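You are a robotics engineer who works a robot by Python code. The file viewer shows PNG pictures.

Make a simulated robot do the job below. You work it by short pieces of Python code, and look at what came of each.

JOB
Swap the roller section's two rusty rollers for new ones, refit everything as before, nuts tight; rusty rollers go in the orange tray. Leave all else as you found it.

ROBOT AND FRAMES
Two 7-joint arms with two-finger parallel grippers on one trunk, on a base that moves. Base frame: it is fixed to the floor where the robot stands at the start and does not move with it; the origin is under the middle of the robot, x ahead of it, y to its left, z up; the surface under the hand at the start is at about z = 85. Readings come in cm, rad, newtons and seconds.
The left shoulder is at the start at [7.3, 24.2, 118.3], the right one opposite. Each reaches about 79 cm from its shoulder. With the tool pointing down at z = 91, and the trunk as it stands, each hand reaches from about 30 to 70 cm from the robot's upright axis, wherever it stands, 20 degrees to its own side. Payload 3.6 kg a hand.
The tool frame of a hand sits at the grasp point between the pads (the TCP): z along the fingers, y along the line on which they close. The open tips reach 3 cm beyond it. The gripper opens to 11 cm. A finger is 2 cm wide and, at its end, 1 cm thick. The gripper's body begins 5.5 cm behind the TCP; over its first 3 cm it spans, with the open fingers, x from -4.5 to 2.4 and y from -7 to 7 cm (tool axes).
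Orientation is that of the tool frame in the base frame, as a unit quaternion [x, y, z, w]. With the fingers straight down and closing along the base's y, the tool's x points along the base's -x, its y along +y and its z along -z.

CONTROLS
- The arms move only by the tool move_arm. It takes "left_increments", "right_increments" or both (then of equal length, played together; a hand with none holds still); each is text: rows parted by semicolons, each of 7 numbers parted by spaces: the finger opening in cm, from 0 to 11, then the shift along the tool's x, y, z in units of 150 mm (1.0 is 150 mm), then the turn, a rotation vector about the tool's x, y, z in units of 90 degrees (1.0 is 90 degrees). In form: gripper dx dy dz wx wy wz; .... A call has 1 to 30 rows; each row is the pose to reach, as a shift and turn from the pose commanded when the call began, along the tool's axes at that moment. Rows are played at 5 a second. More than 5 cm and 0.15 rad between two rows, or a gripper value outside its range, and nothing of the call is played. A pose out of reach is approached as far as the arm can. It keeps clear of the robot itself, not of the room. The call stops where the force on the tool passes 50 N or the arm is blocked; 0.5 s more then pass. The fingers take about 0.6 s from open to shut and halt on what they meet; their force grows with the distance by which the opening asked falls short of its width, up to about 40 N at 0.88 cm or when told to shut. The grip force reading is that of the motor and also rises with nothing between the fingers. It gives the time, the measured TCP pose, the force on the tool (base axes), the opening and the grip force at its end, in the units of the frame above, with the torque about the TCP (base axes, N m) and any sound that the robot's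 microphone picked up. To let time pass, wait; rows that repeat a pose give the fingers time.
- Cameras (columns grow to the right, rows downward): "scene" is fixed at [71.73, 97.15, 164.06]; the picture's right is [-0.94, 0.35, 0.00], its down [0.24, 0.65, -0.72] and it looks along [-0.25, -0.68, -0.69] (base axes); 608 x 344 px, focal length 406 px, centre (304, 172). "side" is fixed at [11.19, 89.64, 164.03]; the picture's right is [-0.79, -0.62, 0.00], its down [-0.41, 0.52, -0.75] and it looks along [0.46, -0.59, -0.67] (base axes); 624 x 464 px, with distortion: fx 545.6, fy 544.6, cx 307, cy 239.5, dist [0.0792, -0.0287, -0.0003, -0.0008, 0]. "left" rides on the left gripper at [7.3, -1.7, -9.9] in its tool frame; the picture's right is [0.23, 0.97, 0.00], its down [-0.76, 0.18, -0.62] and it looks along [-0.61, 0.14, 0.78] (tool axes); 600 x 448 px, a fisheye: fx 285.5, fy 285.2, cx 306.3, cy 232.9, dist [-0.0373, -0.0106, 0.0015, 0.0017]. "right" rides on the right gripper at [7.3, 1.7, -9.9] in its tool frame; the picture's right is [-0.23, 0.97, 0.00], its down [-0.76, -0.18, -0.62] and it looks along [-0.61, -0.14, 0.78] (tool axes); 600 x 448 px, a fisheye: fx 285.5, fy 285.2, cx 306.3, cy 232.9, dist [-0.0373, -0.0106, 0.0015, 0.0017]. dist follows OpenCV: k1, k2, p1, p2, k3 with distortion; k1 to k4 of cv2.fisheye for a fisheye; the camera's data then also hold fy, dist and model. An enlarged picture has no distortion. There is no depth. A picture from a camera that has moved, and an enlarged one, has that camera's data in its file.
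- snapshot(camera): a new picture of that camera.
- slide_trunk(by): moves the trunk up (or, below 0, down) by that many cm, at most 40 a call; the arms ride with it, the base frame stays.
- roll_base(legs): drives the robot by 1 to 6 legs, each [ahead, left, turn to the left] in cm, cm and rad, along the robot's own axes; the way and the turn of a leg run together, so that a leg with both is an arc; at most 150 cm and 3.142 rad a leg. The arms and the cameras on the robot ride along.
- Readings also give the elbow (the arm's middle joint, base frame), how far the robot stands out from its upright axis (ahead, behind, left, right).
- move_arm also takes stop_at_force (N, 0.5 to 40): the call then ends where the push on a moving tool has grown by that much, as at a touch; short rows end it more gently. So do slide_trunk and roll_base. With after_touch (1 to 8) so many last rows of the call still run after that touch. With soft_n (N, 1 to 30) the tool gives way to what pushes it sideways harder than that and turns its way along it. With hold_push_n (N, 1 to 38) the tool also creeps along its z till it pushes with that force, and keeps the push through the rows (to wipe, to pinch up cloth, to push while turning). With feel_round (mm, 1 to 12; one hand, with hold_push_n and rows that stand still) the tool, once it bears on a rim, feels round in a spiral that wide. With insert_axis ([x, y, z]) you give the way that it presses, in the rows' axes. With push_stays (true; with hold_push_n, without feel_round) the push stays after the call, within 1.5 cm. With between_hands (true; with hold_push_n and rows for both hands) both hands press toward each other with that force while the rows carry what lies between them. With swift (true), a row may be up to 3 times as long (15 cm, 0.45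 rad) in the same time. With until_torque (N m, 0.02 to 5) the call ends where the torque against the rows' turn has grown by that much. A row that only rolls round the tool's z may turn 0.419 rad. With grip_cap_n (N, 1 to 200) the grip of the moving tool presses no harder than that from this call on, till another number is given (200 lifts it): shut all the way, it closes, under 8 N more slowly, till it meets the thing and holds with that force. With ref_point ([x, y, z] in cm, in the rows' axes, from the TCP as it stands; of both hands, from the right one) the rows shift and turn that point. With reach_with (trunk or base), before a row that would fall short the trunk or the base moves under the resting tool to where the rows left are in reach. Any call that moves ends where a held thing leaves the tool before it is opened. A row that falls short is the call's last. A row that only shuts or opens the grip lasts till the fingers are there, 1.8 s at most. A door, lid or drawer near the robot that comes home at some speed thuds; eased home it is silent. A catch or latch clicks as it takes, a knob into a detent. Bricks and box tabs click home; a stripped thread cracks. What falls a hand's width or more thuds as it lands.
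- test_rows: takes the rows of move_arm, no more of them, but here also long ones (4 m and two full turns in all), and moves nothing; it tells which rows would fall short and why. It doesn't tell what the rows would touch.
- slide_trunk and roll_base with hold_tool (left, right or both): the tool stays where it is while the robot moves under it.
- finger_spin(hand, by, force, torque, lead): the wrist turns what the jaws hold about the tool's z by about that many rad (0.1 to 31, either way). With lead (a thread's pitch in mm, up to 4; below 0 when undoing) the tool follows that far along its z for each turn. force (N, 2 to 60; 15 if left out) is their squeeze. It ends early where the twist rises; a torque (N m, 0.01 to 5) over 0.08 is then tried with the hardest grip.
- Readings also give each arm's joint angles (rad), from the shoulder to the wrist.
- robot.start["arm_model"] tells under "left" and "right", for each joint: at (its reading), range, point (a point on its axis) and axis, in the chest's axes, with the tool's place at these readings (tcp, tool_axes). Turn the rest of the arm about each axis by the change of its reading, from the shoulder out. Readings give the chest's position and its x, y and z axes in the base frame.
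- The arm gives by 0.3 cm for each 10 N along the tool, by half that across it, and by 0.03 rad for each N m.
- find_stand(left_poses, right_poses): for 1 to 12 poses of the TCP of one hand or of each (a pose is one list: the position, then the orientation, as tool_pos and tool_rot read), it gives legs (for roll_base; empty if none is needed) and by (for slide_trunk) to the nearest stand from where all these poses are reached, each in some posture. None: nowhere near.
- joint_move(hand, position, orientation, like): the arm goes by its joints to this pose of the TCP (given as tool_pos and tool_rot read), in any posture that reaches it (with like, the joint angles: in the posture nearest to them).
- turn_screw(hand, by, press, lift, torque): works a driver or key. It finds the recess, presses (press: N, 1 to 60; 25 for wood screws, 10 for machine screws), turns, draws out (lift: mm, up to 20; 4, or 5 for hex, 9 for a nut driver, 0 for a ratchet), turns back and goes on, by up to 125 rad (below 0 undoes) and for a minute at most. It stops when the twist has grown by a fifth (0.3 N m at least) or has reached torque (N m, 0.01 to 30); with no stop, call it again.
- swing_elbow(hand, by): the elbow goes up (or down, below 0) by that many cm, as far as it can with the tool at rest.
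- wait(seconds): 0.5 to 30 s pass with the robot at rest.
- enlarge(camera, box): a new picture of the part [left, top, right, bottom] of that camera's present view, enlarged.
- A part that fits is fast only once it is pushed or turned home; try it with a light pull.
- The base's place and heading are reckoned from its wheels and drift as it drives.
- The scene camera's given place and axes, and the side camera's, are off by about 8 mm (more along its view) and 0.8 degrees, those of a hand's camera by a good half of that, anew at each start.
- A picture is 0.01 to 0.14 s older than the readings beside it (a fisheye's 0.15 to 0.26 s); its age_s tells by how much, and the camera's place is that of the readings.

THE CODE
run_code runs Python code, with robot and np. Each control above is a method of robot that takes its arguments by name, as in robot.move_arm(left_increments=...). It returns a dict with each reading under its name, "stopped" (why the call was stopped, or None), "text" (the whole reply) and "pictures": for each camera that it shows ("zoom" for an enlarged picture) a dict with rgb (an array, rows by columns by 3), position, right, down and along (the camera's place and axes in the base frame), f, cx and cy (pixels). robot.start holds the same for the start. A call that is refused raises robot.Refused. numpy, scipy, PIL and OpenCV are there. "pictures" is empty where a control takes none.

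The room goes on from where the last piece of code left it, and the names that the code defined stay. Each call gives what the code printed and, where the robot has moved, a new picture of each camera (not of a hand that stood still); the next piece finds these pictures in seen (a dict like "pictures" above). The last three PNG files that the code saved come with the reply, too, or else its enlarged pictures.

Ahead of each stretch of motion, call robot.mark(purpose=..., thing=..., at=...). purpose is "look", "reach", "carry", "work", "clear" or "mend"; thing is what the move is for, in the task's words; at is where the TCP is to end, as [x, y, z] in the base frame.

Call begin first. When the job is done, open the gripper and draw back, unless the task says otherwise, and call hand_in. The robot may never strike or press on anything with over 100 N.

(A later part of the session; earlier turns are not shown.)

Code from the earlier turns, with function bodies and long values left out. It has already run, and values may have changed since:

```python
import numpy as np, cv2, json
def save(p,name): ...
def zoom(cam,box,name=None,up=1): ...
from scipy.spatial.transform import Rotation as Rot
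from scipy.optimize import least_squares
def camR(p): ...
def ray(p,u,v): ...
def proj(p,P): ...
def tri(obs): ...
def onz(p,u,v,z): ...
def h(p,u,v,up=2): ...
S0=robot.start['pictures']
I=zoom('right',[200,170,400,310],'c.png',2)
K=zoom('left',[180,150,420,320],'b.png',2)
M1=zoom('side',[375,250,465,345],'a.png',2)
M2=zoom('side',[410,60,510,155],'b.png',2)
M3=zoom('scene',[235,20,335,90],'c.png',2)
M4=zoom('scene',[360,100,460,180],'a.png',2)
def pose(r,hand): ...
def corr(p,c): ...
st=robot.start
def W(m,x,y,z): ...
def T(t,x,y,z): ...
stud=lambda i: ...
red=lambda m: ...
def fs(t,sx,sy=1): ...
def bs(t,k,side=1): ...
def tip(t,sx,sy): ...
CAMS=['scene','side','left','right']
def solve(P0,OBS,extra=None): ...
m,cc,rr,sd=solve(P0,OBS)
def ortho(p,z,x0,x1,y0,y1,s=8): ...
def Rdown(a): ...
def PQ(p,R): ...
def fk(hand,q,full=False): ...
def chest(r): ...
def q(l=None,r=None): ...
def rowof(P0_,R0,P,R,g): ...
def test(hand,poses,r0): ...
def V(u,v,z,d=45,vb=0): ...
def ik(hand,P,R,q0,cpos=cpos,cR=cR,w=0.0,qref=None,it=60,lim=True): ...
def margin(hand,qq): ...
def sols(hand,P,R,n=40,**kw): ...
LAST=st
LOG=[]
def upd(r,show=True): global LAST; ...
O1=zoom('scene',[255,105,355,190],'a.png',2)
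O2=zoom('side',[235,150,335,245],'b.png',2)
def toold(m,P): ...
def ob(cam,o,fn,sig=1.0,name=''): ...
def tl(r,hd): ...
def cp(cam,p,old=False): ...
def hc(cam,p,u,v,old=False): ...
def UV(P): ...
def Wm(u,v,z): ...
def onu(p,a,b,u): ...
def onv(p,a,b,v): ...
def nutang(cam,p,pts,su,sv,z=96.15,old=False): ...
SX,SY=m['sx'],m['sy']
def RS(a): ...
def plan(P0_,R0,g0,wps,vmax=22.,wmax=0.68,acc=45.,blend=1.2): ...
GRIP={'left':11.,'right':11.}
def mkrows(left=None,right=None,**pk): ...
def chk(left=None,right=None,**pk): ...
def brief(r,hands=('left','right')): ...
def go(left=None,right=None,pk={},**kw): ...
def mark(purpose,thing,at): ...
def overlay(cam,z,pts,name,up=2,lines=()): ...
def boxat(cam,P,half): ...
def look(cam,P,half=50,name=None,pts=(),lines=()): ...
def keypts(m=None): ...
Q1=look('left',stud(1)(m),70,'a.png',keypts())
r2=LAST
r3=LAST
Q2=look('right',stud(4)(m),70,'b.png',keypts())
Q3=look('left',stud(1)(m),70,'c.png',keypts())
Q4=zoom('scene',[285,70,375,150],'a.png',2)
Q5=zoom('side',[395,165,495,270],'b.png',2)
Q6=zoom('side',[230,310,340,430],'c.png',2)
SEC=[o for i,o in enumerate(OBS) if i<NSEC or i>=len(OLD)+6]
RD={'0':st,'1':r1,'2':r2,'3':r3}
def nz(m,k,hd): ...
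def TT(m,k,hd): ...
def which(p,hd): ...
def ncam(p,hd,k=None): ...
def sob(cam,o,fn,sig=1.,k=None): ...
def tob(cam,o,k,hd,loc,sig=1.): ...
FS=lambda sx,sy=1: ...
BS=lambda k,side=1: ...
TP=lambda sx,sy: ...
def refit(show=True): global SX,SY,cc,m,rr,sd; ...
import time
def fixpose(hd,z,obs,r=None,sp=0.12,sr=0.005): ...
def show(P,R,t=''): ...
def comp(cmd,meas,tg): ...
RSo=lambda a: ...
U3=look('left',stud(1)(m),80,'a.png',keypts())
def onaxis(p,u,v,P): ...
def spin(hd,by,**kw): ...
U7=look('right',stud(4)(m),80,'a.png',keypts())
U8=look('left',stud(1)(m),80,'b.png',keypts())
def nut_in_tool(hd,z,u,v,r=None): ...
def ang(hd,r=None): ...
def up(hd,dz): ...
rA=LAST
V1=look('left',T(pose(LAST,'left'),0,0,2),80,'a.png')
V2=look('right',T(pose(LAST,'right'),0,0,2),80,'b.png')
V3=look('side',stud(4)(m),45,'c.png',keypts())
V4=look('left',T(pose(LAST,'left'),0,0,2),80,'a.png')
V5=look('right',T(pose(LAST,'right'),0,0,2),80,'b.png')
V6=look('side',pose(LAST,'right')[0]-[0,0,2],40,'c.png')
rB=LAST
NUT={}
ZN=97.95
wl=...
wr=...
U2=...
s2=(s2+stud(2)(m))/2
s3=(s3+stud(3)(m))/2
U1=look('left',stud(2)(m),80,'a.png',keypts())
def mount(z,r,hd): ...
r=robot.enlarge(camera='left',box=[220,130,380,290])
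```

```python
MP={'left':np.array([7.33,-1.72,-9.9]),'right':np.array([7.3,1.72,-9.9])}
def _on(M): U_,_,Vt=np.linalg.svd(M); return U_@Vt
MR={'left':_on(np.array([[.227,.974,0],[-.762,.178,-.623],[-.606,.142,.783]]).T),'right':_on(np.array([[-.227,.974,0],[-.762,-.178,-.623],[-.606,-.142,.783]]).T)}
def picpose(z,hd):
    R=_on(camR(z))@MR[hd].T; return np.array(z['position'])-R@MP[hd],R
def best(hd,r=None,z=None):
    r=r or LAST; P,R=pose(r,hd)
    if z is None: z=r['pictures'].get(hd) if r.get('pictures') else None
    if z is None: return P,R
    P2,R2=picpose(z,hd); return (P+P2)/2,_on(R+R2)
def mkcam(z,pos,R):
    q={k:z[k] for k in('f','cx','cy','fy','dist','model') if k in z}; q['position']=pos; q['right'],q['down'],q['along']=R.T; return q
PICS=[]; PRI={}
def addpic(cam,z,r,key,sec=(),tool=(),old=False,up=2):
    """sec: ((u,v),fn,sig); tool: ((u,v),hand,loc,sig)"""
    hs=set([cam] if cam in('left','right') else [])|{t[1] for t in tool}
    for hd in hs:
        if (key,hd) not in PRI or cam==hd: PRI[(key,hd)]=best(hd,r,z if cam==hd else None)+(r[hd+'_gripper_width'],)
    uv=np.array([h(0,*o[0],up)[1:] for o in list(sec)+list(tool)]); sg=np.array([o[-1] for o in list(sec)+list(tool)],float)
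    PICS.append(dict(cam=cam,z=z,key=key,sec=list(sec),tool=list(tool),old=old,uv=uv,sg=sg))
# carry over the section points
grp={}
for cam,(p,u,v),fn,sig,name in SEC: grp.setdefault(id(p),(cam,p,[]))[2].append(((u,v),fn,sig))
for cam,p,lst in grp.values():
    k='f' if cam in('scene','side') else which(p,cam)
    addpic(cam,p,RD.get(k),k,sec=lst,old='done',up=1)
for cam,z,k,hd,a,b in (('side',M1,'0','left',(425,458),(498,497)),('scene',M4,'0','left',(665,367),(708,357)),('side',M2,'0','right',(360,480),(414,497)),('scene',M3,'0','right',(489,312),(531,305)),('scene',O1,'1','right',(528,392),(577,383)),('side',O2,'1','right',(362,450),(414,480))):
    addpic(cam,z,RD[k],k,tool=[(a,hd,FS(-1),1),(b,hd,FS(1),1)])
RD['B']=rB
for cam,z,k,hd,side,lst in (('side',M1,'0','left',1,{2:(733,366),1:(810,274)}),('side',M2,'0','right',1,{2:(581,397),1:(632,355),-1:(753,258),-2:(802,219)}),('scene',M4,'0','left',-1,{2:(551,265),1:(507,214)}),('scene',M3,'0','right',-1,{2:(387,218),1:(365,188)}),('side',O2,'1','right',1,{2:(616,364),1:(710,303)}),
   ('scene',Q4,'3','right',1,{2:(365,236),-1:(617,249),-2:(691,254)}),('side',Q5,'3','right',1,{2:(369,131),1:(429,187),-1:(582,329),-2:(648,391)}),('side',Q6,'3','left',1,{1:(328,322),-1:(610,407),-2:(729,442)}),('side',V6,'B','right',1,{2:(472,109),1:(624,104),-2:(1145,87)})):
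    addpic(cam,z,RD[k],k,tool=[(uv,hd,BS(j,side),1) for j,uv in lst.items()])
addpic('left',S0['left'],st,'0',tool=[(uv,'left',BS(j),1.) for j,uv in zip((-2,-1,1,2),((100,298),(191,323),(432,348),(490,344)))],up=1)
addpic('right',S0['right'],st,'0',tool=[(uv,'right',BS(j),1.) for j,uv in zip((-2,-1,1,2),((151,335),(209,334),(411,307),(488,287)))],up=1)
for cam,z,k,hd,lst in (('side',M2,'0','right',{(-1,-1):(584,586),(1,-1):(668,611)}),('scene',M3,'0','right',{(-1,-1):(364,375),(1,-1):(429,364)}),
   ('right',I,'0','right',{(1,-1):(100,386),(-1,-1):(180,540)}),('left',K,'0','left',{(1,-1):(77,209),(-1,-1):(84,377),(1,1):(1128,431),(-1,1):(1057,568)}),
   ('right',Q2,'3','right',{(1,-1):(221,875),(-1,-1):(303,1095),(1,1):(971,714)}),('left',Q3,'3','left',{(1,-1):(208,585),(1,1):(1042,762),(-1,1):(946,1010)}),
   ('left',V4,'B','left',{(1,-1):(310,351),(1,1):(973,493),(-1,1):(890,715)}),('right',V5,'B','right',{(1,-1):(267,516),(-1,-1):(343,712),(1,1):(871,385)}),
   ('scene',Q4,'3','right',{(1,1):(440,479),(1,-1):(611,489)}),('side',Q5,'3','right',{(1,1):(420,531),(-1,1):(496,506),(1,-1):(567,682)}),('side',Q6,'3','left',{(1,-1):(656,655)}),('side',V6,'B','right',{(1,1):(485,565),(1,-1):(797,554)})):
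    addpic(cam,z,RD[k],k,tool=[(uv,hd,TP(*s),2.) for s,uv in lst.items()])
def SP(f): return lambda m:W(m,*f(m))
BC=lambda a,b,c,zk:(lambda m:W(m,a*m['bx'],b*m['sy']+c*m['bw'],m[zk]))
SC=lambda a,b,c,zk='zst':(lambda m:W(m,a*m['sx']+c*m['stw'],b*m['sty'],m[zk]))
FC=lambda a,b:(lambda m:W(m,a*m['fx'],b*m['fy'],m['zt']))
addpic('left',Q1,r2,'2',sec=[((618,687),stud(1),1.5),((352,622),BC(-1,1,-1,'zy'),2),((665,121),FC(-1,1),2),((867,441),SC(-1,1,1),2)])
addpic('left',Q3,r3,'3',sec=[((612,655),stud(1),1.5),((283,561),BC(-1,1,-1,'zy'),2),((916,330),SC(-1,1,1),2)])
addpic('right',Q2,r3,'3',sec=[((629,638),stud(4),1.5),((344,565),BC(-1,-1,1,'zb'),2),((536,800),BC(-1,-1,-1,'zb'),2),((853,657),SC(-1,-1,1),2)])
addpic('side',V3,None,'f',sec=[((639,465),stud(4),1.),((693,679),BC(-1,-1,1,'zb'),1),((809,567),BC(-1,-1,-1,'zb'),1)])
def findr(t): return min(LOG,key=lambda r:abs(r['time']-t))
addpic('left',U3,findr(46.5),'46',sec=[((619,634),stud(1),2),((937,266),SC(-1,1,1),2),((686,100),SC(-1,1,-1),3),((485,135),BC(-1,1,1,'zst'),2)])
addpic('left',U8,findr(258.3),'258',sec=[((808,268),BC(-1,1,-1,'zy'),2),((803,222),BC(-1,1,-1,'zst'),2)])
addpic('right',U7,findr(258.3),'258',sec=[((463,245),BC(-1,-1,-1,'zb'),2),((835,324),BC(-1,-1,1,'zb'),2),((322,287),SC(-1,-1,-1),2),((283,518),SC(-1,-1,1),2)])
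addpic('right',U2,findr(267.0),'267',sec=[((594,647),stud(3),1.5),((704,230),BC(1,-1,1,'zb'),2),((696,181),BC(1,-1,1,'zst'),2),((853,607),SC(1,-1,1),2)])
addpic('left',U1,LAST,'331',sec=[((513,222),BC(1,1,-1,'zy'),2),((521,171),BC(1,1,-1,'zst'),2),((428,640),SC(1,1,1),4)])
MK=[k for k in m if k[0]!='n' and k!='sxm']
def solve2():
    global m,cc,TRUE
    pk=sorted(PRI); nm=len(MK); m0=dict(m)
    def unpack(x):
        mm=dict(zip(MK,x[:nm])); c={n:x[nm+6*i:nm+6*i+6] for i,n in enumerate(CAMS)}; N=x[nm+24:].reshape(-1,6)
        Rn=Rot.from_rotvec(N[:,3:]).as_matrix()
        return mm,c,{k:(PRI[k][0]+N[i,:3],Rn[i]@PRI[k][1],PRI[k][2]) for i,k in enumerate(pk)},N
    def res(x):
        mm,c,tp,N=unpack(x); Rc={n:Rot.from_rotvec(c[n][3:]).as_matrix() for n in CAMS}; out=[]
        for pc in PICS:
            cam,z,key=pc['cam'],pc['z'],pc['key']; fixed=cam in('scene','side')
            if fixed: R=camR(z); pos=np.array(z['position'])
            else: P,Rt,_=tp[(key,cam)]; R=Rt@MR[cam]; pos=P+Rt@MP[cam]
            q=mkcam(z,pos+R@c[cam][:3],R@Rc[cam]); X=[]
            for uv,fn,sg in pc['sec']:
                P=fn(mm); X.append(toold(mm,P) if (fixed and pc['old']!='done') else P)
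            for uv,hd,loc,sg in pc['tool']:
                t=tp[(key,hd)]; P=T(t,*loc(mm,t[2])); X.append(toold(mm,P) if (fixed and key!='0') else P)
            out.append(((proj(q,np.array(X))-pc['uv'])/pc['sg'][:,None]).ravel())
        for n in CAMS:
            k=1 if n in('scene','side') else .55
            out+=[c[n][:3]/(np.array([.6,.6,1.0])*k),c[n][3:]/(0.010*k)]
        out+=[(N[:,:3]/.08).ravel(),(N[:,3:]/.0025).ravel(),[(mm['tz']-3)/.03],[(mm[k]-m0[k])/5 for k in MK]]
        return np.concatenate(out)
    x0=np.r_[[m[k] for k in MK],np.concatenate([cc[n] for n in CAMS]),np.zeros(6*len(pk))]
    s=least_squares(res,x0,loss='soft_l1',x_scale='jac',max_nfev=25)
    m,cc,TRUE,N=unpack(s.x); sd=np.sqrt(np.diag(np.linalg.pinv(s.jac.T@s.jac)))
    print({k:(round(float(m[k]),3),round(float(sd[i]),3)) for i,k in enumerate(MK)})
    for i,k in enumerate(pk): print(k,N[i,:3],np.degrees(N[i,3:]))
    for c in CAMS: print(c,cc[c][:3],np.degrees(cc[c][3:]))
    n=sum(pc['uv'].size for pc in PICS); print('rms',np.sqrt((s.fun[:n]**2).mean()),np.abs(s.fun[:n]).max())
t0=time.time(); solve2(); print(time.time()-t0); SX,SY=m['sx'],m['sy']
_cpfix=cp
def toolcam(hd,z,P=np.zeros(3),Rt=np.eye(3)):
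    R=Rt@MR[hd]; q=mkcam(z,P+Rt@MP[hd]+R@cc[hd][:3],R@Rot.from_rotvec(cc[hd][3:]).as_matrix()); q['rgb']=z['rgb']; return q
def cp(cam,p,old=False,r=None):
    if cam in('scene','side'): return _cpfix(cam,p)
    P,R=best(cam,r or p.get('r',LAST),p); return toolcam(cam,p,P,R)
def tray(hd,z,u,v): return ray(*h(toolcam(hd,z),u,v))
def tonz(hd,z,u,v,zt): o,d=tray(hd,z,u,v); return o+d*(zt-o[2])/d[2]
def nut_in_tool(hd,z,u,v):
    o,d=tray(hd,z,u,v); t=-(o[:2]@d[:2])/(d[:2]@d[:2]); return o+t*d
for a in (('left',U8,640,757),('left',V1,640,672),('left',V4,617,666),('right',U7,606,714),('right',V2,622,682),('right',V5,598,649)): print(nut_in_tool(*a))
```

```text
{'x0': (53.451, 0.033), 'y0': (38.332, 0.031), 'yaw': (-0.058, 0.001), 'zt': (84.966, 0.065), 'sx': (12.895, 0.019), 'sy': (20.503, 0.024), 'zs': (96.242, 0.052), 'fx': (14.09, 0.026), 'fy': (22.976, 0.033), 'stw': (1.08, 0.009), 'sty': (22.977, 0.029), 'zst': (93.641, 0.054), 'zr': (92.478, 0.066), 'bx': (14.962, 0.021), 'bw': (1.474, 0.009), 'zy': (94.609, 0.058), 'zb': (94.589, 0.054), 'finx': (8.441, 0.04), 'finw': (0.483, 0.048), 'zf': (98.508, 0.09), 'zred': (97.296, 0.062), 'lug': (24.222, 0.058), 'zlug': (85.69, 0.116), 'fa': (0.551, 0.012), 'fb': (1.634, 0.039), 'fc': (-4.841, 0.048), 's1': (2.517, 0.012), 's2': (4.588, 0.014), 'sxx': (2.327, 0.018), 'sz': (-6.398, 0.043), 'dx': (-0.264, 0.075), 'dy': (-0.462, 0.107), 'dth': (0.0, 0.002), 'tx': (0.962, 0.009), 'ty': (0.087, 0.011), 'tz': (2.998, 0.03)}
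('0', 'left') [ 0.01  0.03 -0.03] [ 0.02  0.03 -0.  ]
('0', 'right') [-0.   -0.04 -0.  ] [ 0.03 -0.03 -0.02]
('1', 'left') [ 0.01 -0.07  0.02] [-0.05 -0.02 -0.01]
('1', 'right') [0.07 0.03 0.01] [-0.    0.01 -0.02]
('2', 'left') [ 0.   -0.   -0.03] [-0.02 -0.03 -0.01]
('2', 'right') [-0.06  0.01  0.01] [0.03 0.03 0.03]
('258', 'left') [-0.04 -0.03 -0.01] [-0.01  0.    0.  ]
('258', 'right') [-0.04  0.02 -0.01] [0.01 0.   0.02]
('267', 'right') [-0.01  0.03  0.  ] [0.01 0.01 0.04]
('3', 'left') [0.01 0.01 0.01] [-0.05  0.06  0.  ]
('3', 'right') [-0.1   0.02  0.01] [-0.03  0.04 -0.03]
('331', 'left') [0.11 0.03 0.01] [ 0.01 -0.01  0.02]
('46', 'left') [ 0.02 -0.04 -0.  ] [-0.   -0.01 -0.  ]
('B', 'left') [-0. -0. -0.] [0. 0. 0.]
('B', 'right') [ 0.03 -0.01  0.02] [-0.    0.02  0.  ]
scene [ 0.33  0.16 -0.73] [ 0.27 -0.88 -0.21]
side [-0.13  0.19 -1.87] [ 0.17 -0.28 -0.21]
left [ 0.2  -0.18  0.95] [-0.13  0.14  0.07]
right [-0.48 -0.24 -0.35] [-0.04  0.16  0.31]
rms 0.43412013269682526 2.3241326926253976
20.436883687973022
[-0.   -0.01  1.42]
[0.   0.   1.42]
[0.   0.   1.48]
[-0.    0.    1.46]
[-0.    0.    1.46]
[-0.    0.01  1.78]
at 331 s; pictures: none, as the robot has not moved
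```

```python
def look(cam,P,half=50,name=None,pts=(),lines=()):
    if cam in('left','right'):
        s=toolcam(cam,S0[cam],*pose(LAST,cam)); u,v=proj(s,P)[0]; box=[int(max(0,u-half)),int(max(0,v-half)),int(min(600,u+half)),int(min(448,v+half))]
    else:
        s=cp(cam,S0[cam]); u,v=proj(s,P)[0]; Hh,Ww=S0[cam]['rgb'].shape[:2]; hy=half*Hh/Ww
        box=[int(max(0,u-half)),int(max(0,v-hy)),int(min(Ww,u+half)),int(min(Hh,v+hy))]
    z=zoom(cam,box); z['r']=LAST
    if name: overlay(cam,z,pts,name,2,lines)
    return z
def tlook(hd,name,half=80,zt=2.,pts=(),lines=()): return look(hd,T(pose(LAST,hd),0,0,zt),half,name,pts,lines)
mark('work','nut (far left)',Wm(SX,SY,99))
r=spin('left',-31,force=15,lead=-1.25)
U1=tlook('left','a.png',pts=keypts())
if r['stopped'] and 'come off' in r['stopped']:
    GRIP['left']=2.4
    mark('work','nut (far right)',Wm(SX,-SY,98.7))
    r=spin('right',-31,force=15,torque=1.5,lead=-1.25)
    U2=tlook('right','b.png',pts=keypts())
```

```text
t 403.3 stopped: None {}
  left uvz [12.96 20.41 98.71] a,tilt [106.01  -0.09   0.07] F [0.0, -0.6, -0.9] M [0.02, 0.0, 0.01] w 4.45 gf 0.1 q [ 1.96  0.47 -2.    1.25  2.36 -1.6   3.01]
  > fingers rolled: -15.708
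  > strokes: 6
wall 85
at 403 s; pictures: scene, side, a.png
```

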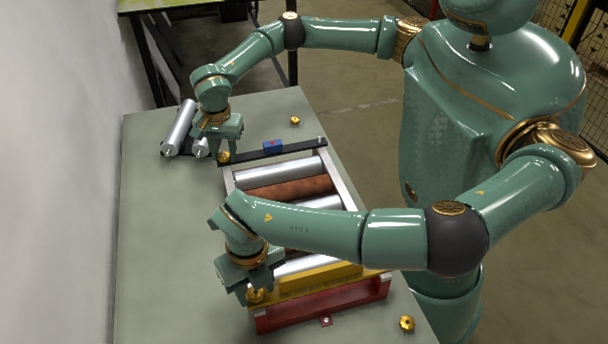

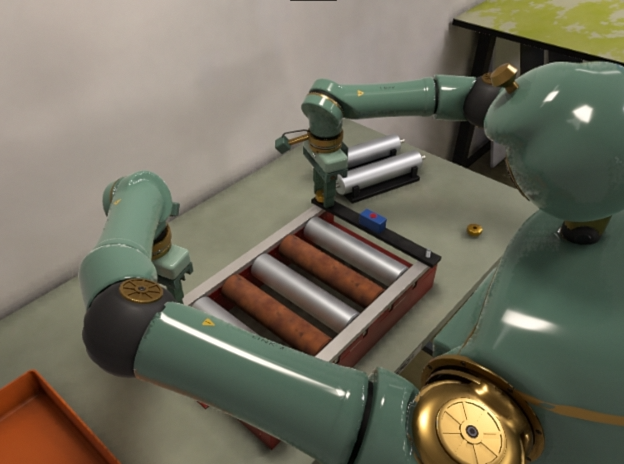

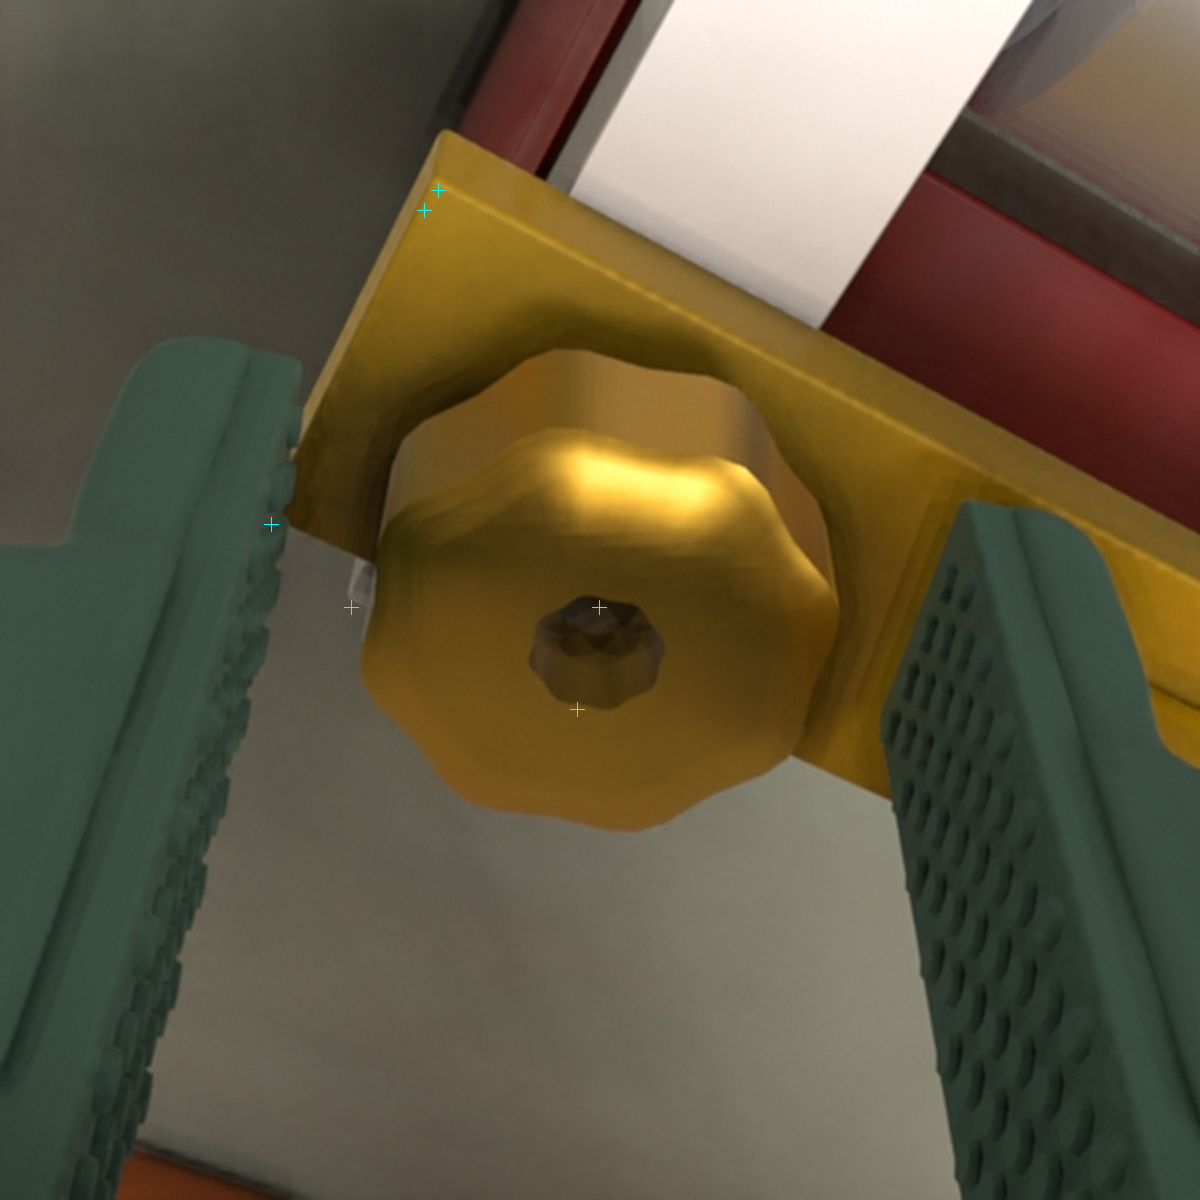

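```python
def fixpose(hd,z,obs,r=None,sp=0.09,sr=0.003):
    P0_,R0=best(hd,r or z.get('r',LAST),z)
    def tp(n): return P0_+n[:3],Rot.from_rotvec(n[3:]).as_matrix()@R0
    def res(n):
        q=toolcam(hd,z,*tp(n)); return np.r_[np.concatenate([(proj(q,P)[0]-h(0,u,v)[1:])/1.5 for (u,v),P in obs]),n[:3]/sp,n[3:]/sr]
    s=least_squares(res,np.zeros(6)); return tp(s.x)+(toolcam(hd,z,*tp(s.x)),s.fun[:-6])
P,R,c,f=fixpose('left',U1,[((439,179),BC(1,1,-1,'zy')(m)),((445,129),BC(1,1,-1,'zst')(m)),((820,328),Wm(SX-m['stw'],SY-m['bw'],m['zst'])),((572,198),Wm(SX+m['stw'],SY-m['bw'],m['zst']))]); show(P,R); print(f,onaxis(*h(c,597,653),stud(2)(m)),nut_in_tool('left',U1,597,653))
print(LAST['chest position'],LAST['trunk travel left (down, up)'])
```

```text
[12.86 20.43 98.7 ] [105.99  -0.23   0.13]
[-0.41  0.07  1.07  0.2  -0.06  0.78 -0.6  -0.84] (np.float64(96.93620137511448), np.float64(0.009575122518720672)) [-0.01 -0.08  1.71]
[12.72, 40.4, 118.21] [-29.5, 46.8]
at 403 s; pictures: none, as the robot has not moved
```

```python
pc=PICS[-1]; print('height after 15.5 rad',onaxis(*h(toolcam('left',pc['z'],*TRUE[('331','left')][:2]),678,684),stud(2)(m)))
r=spin('left',-9,force=15,lead=-1.25)
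U1=tlook('left','a.png',pts=keypts())
```

```text
height after 15.5 rad (np.float64(96.73496764767144), np.float64(0.010817856365786256))
t 459.5 stopped: it has come off its thread and is still held {}
  left uvz [12.9  20.62 99.39] a,tilt [-62.42   0.77  -0.04] F [-1.0, -0.8, -1.4] M [-0.06, 0.0, -0.02] w 3.0 gf 11.6 q [ 1.66  0.51 -1.44  1.24  2.17 -2.04  0.31]
  > fingers rolled: -6.475
  > strokes: 6
  > stopped: it has come off its thread and is still held
wall 66
at 460 s; pictures: scene, left, side, a.png
```

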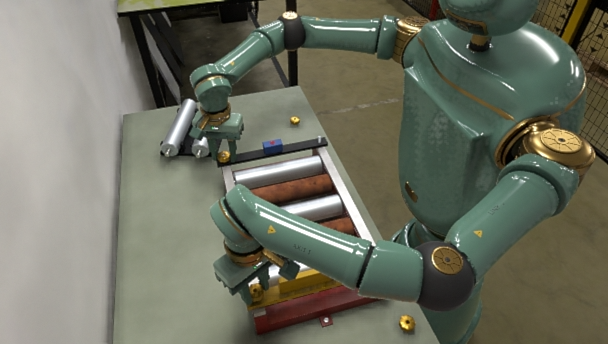

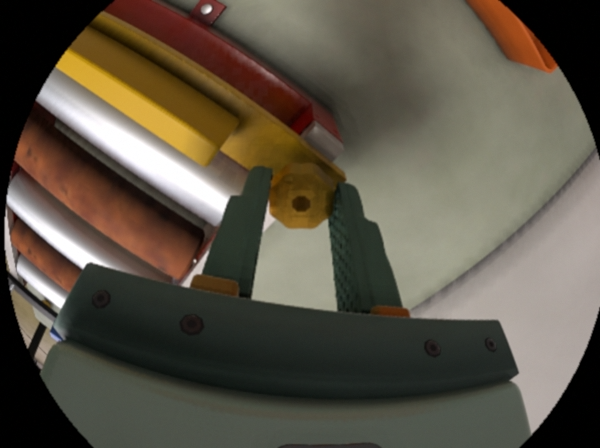

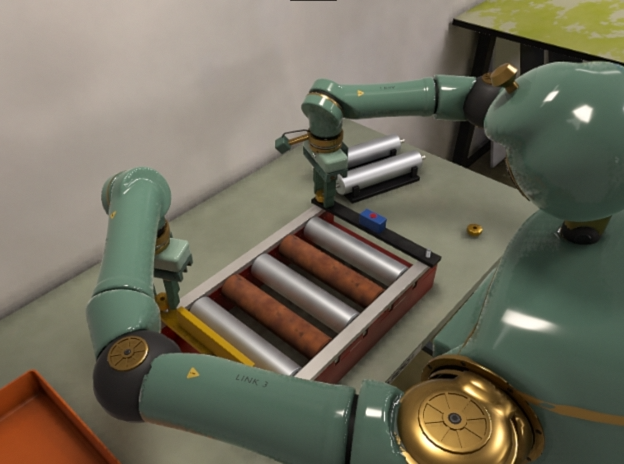

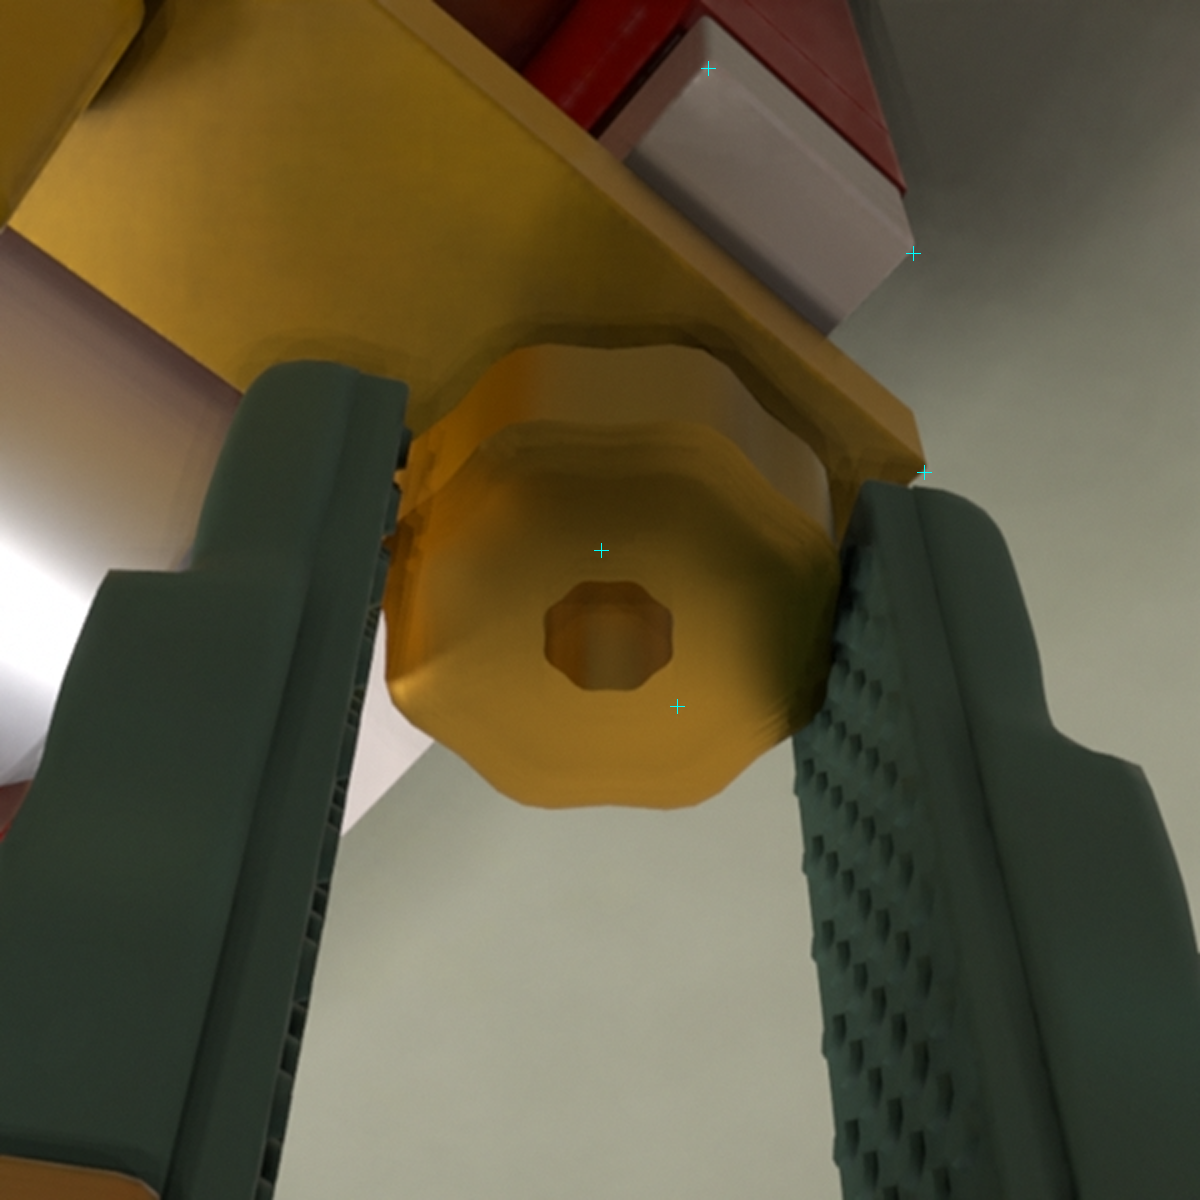

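```python
GRIP['left']=2.4; print('left nut in tool',nut_in_tool('left',U1,609,636))
UL=U1
mark('work','nut (far right)',Wm(SX,-SY,98.9))
r=spin('right',-31,force=15,torque=1.5,lead=-1.25)
if not r['stopped']: r=spin('right',-31,force=15,lead=-1.25)
U2=tlook('right','b.png',pts=keypts())
```

```text
left nut in tool [-0.   -0.    1.92]
t 533.2 stopped: None {}
  right uvz [ 12.85 -20.47  98.2 ] a,tilt [-13.45  -0.44   0.27] F [0.9, -0.1, -0.6] M [0.03, -0.02, 0.02] w 4.43 gf 0.0 q [ 1.94  0.52 -1.96  1.29 -1.79  1.6  -2.66]
  > fingers rolled: -17.453
  > strokes: 7
wall 136
t 576.9 stopped: it has come off its thread and is still held {}
  right uvz [ 12.85 -20.41  98.95] a,tilt [-13.34  -0.54   0.39] F [-0.6, 1.0, -1.5] M [0.01, 0.0, 0.0] w 2.86 gf 11.8 q [ 1.96  0.51 -1.98  1.3  -1.77  1.6  -2.66]
  > fingers rolled: -9.425
  > strokes: 4
  > stopped: it has come off its thread and is still held
wall 63
at 577 s; pictures: scene, right, side, b.png
```

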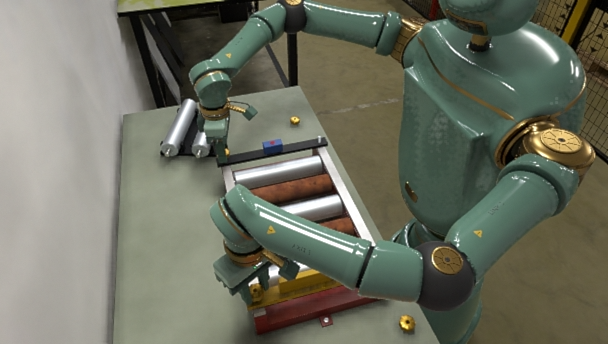

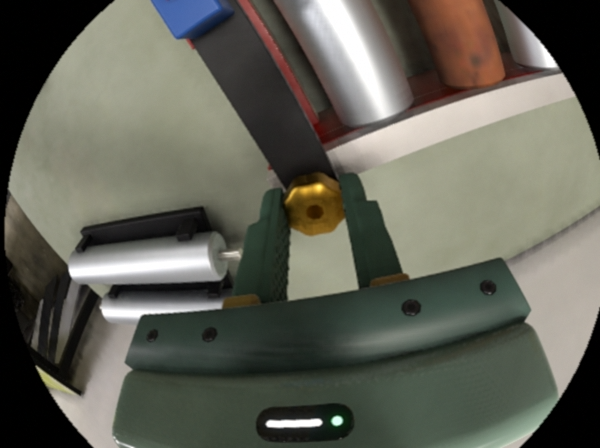

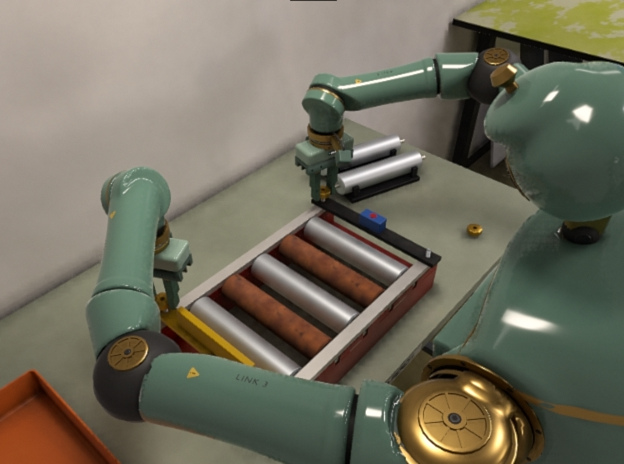

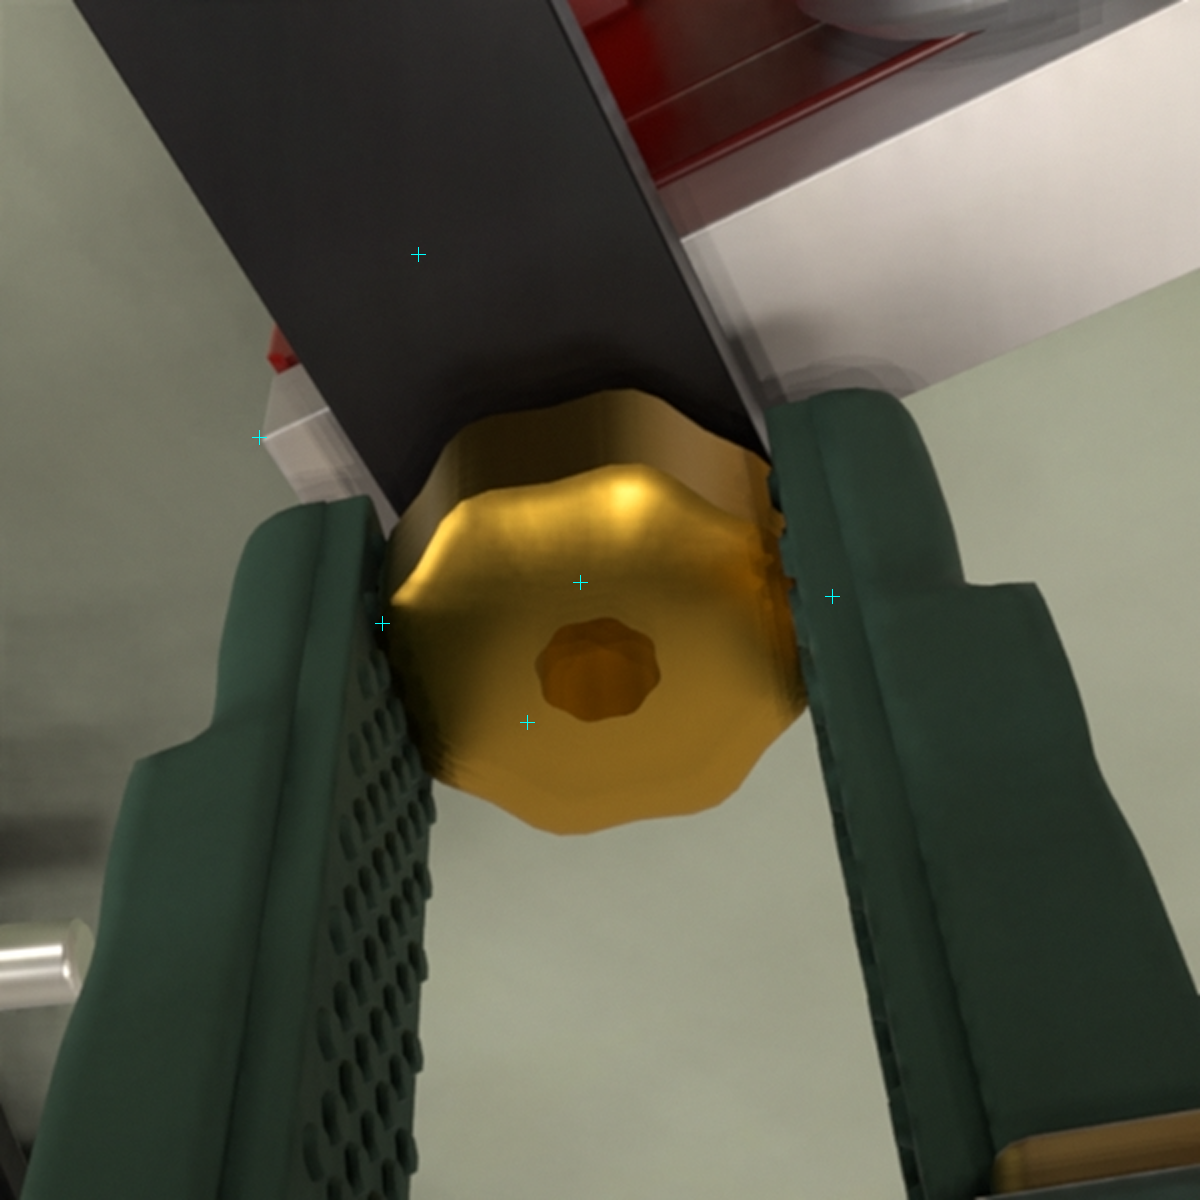

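```python
GRIP['right']=2.4; nr=nut_in_tool('right',U2,598,669); print(nr)
wl=[dict(p=up('left',3.2),v=6),dict(p=Wm(9,29,102.3),R=RS(-48)),dict(p=Wm(-10.2,30,93),R=RS(0)),dict(p=Wm(-10.2,30,86.8+1.92),v=5)]
wr=[dict(p=up('right',3.2),v=6),dict(p=Wm(7,-30,101.5),R=RS(-40)),dict(p=Wm(-5,-43,92),R=RS(-90)),dict(p=Wm(-5,-43,86.76+nr[2]),v=5)]
r=chk(wl,wr,blend=.7)
if 'every row' in r['text']:
    mark('carry','nuts (far pair)',wl[-1]['p'])
    r=go(wl,wr,pk=dict(blend=.7)); rA=LAST
    mark('clear','nuts (far pair)',wl[-1]['p'])
    r=go([dict(g=4.4)],[dict(g=4.4)])
    V4=tlook('left','a.png'); V5=tlook('right','b.png')
    V6=look('scene',stud(2)(m),50,'c.png',keypts())
```

```text
[-0.    0.    1.53]
18 rows: every row is in reach
18 rows
t 580.8 stopped: None {}
  left uvz [-9.87 29.82 88.81] a,tilt [-0.09 -0.23 -0.12] F [-0.5, -0.1, -0.7] M [0.03, 0.0, -0.02] w 2.94 gf 24.8 q [ 1.49  1.24 -1.68  2.25  1.78 -1.62  1.52]
  right uvz [ -4.94 -43.04  88.43] a,tilt [-89.9    0.08  -0.08] F [0.4, 0.2, -0.7] M [-0.02, -0.01, 0.04] w 2.82 gf 20.2 q [ 1.89  1.37 -2.1   1.89 -2.07  1.43 -1.45]
  > left joints allow a turn about the tool's z of: [4.538, -1.396]
  > right joints allow a turn about the tool's z of: [4.363, -1.571]
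1 rows
t 581.5 stopped: None {}
  left uvz [-10.1   29.96  88.81] a,tilt [-0.09 -0.23 -0.12] F [0.1, 0.9, 0.9] M [0.0, 0.0, 0.02] w 4.37 gf 0.2 q [ 1.49  1.24 -1.68  2.25  1.78 -1.62  1.52]
  right uvz [ -5.01 -43.23  88.31] a,tilt [-89.9    0.08  -0.08] F [-0.3, -0.2, -0.6] M [-0.03, 0.01, 0.01] w 4.41 gf 0.1 q [ 1.89  1.37 -2.1   1.89 -2.07  1.43 -1.45]
  > left joints allow a turn about the tool's z of: [4.538, -1.396]
  > right joints allow a turn about the tool's z of: [4.363, -1.571]
at 582 s; pictures: scene, right, left, side, a.png, b.png, c.png
```

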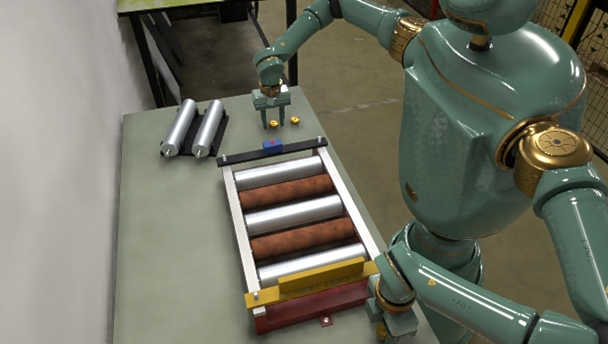

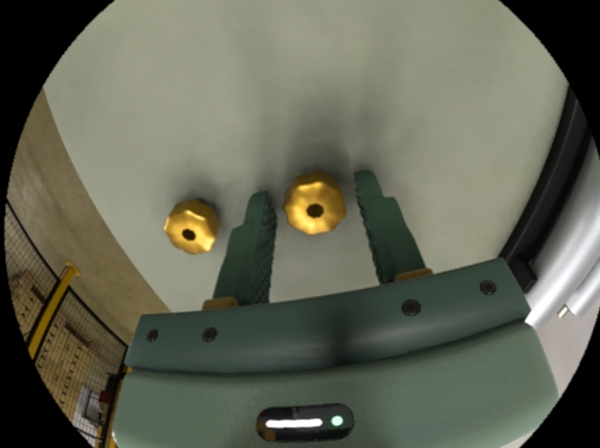

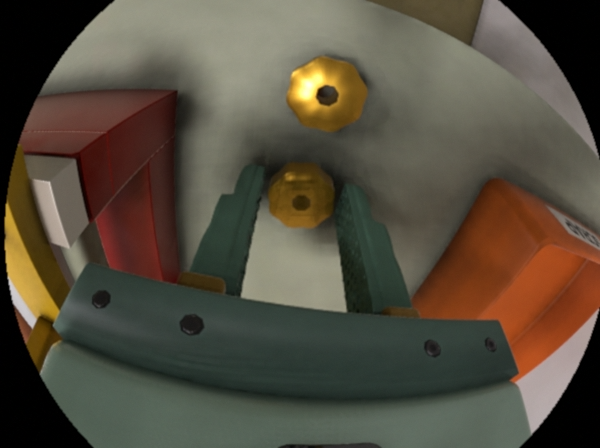

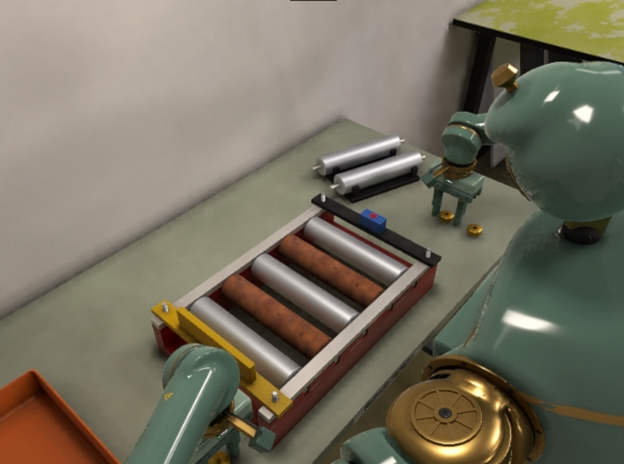

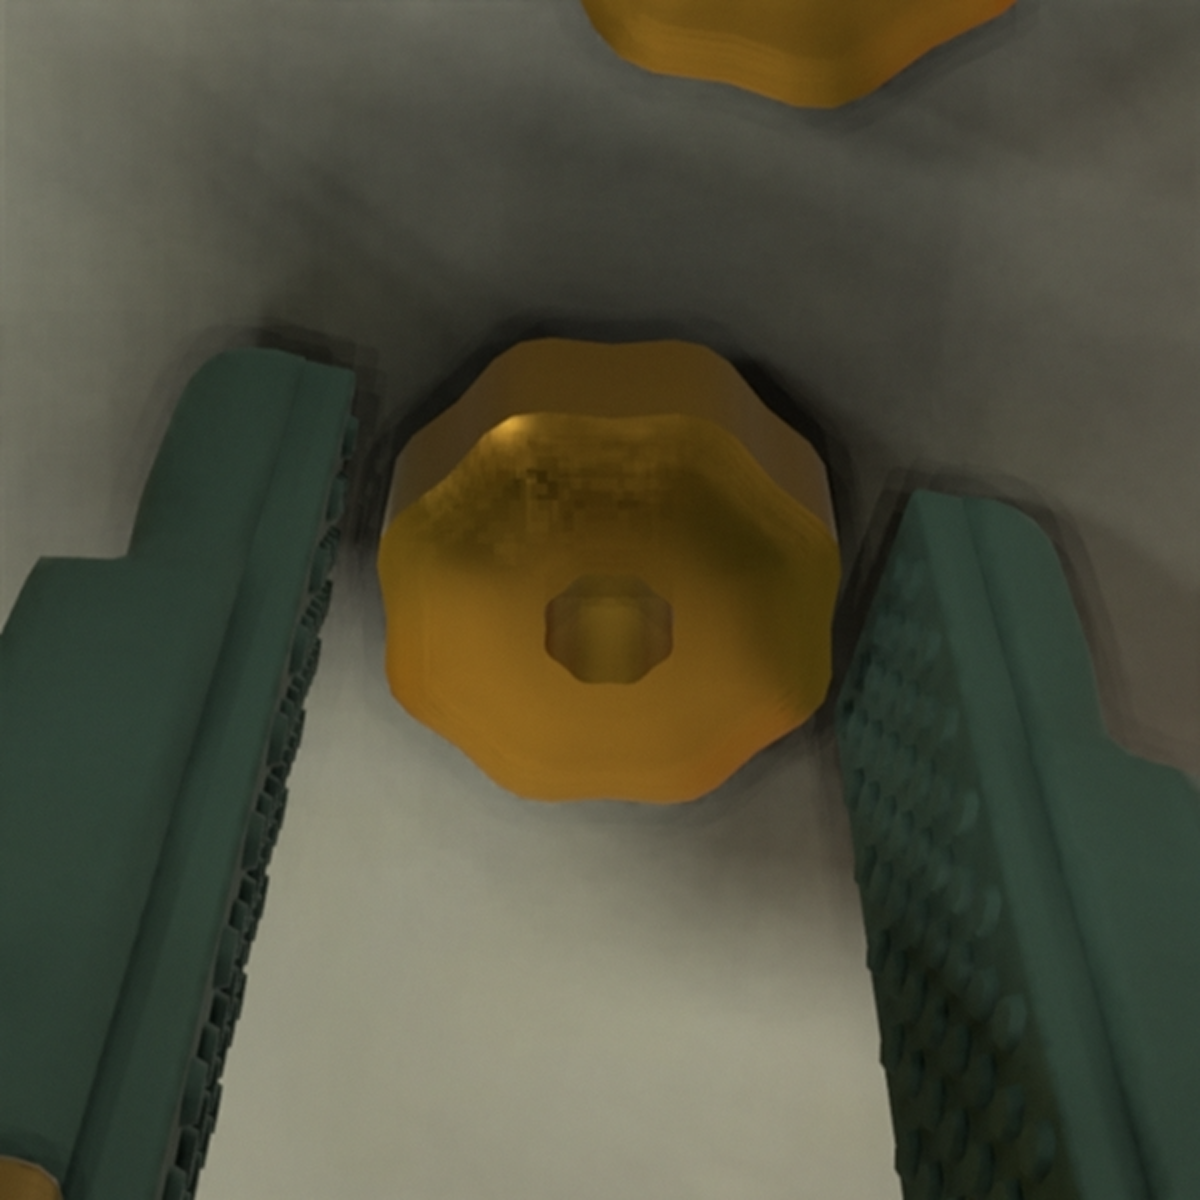

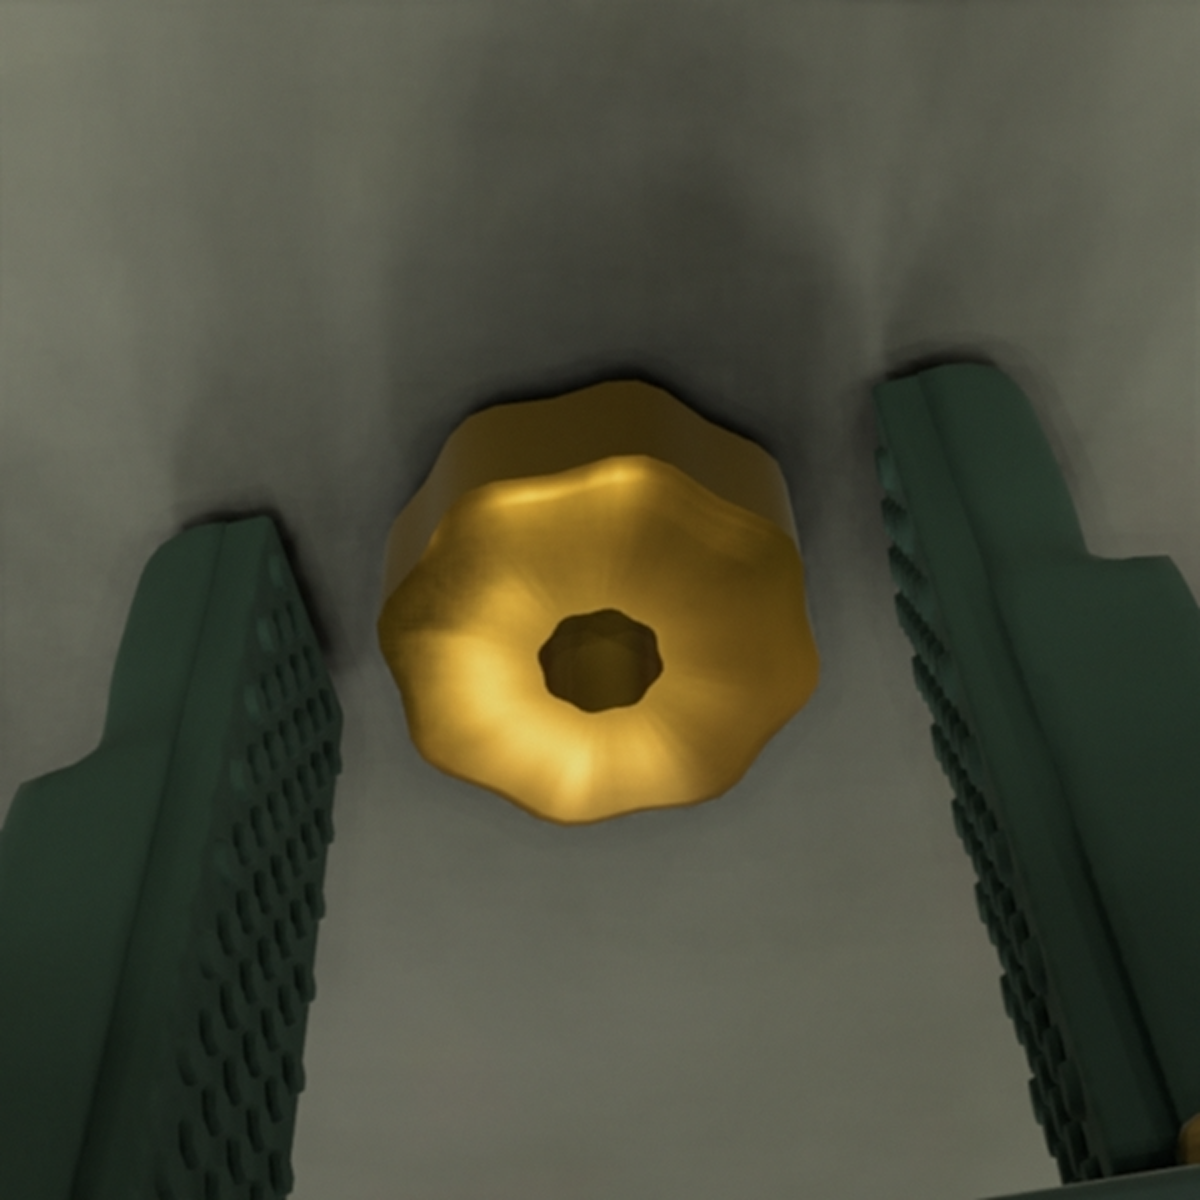

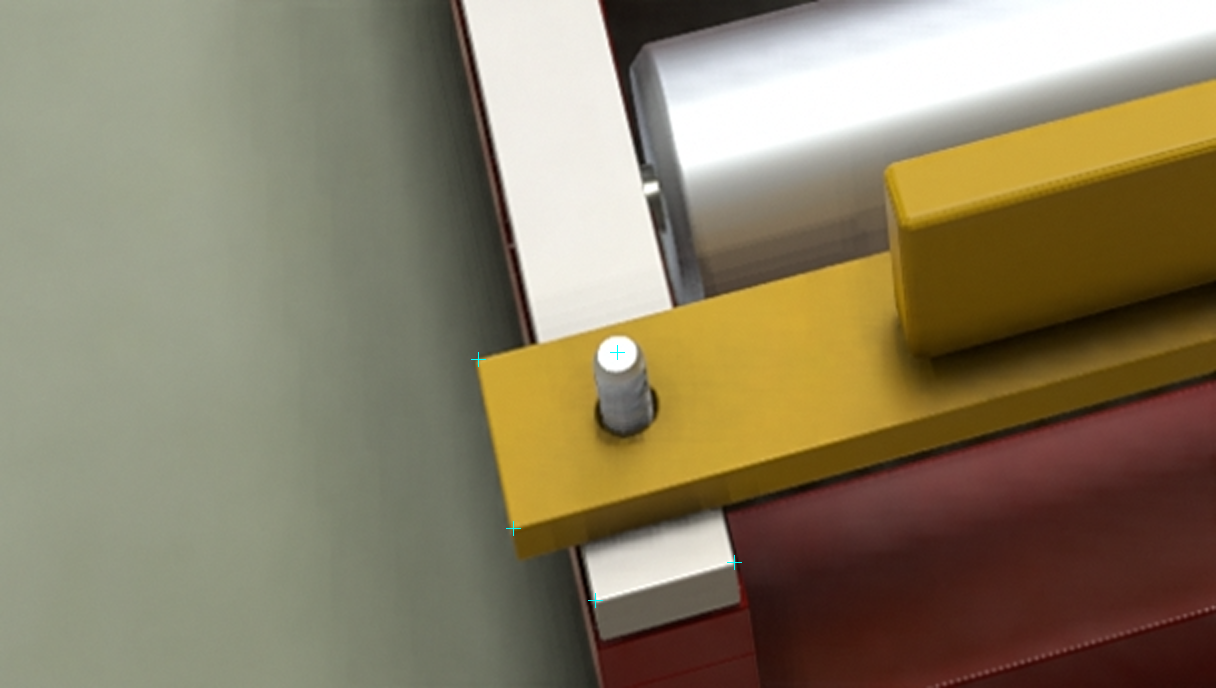

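```python
def avgpose(hd,rs,zs=()):
    Ps=[pose(r_,hd)[0] for r_ in rs]+[picpose(z,hd)[0] for z in zs]; return np.mean(Ps,axis=0)
nl=nut_in_tool('left',V4,609,629); nr=nut_in_tool('right',V5,601,660); print(nl,nr)
NUT[2]=dict(tcp=avgpose('left',[rA,LAST],[V4]),a=ang('left')); NUT[3]=dict(tcp=avgpose('right',[rA,LAST],[V5]),a=ang('right'))
print(UV(NUT[2]['tcp']),UV(NUT[3]['tcp']))
wl=[dict(p=up('left',4),v=12),dict(p=Wm(-5,29,102.5)),dict(p=Wm(0,SY,103.5),g=3.6),dict(p=Wm(0,SY,98.0),v=7)]
wr=[dict(p=up('right',4),v=12),dict(p=Wm(-2,-32,101.5),R=RS(-140)),dict(p=Wm(0,-SY,102.5),R=RS(-180),g=4.6),dict(p=Wm(0,-SY,97.95),v=7)]
r=chk(wl,wr,blend=.8)
if 'every row' in r['text']:
    mark('reach','cross bars',wl[-1]['p'])
    r=go(wl,wr,pk=dict(blend=.8))
    barlines=lambda s:[np.array([Wm(u,s*SY+c*m['bw'],m['zy']) for u in np.linspace(-15,15,31)]) for c in(-1,1)]
    U1=tlook('left','a.png',110,pts=keypts(),lines=barlines(1)); U2=tlook('right','b.png',110,pts=keypts()+[red(m)],lines=barlines(-1))
```

```text
[-0.   -0.    2.01] [-0.    0.03  1.64]
[-10.05  29.89  88.82] [ -4.95 -43.12  88.34]
18 rows: every row is in reach
18 rows
t 585.5 stopped: None {}
  left uvz [ 0.02 20.36 97.78] a,tilt [ 0.14 -0.    0.11] F [-0.5, 0.1, -0.1] M [0.03, 0.04, 0.03] w 3.65 gf 0.0 q [ 1.72  0.81 -1.6   1.92  2.16 -1.88  1.71]
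  right uvz [  0.13 -20.27  97.91] a,tilt [-179.63   -0.      0.11] F [-0.4, 0.3, 0.2] M [-0.01, 0.01, -0.02] w 4.5 gf 0.0 q [ 1.87  0.81 -1.78  1.93 -2.05  1.73  0.59]
  > left joints allow a turn about the tool's z of: [5.236, -1.396]
  > right joints allow a turn about the tool's z of: [2.967, -3.665]
at 586 s; pictures: scene, right, left, side, a.png, b.png
```

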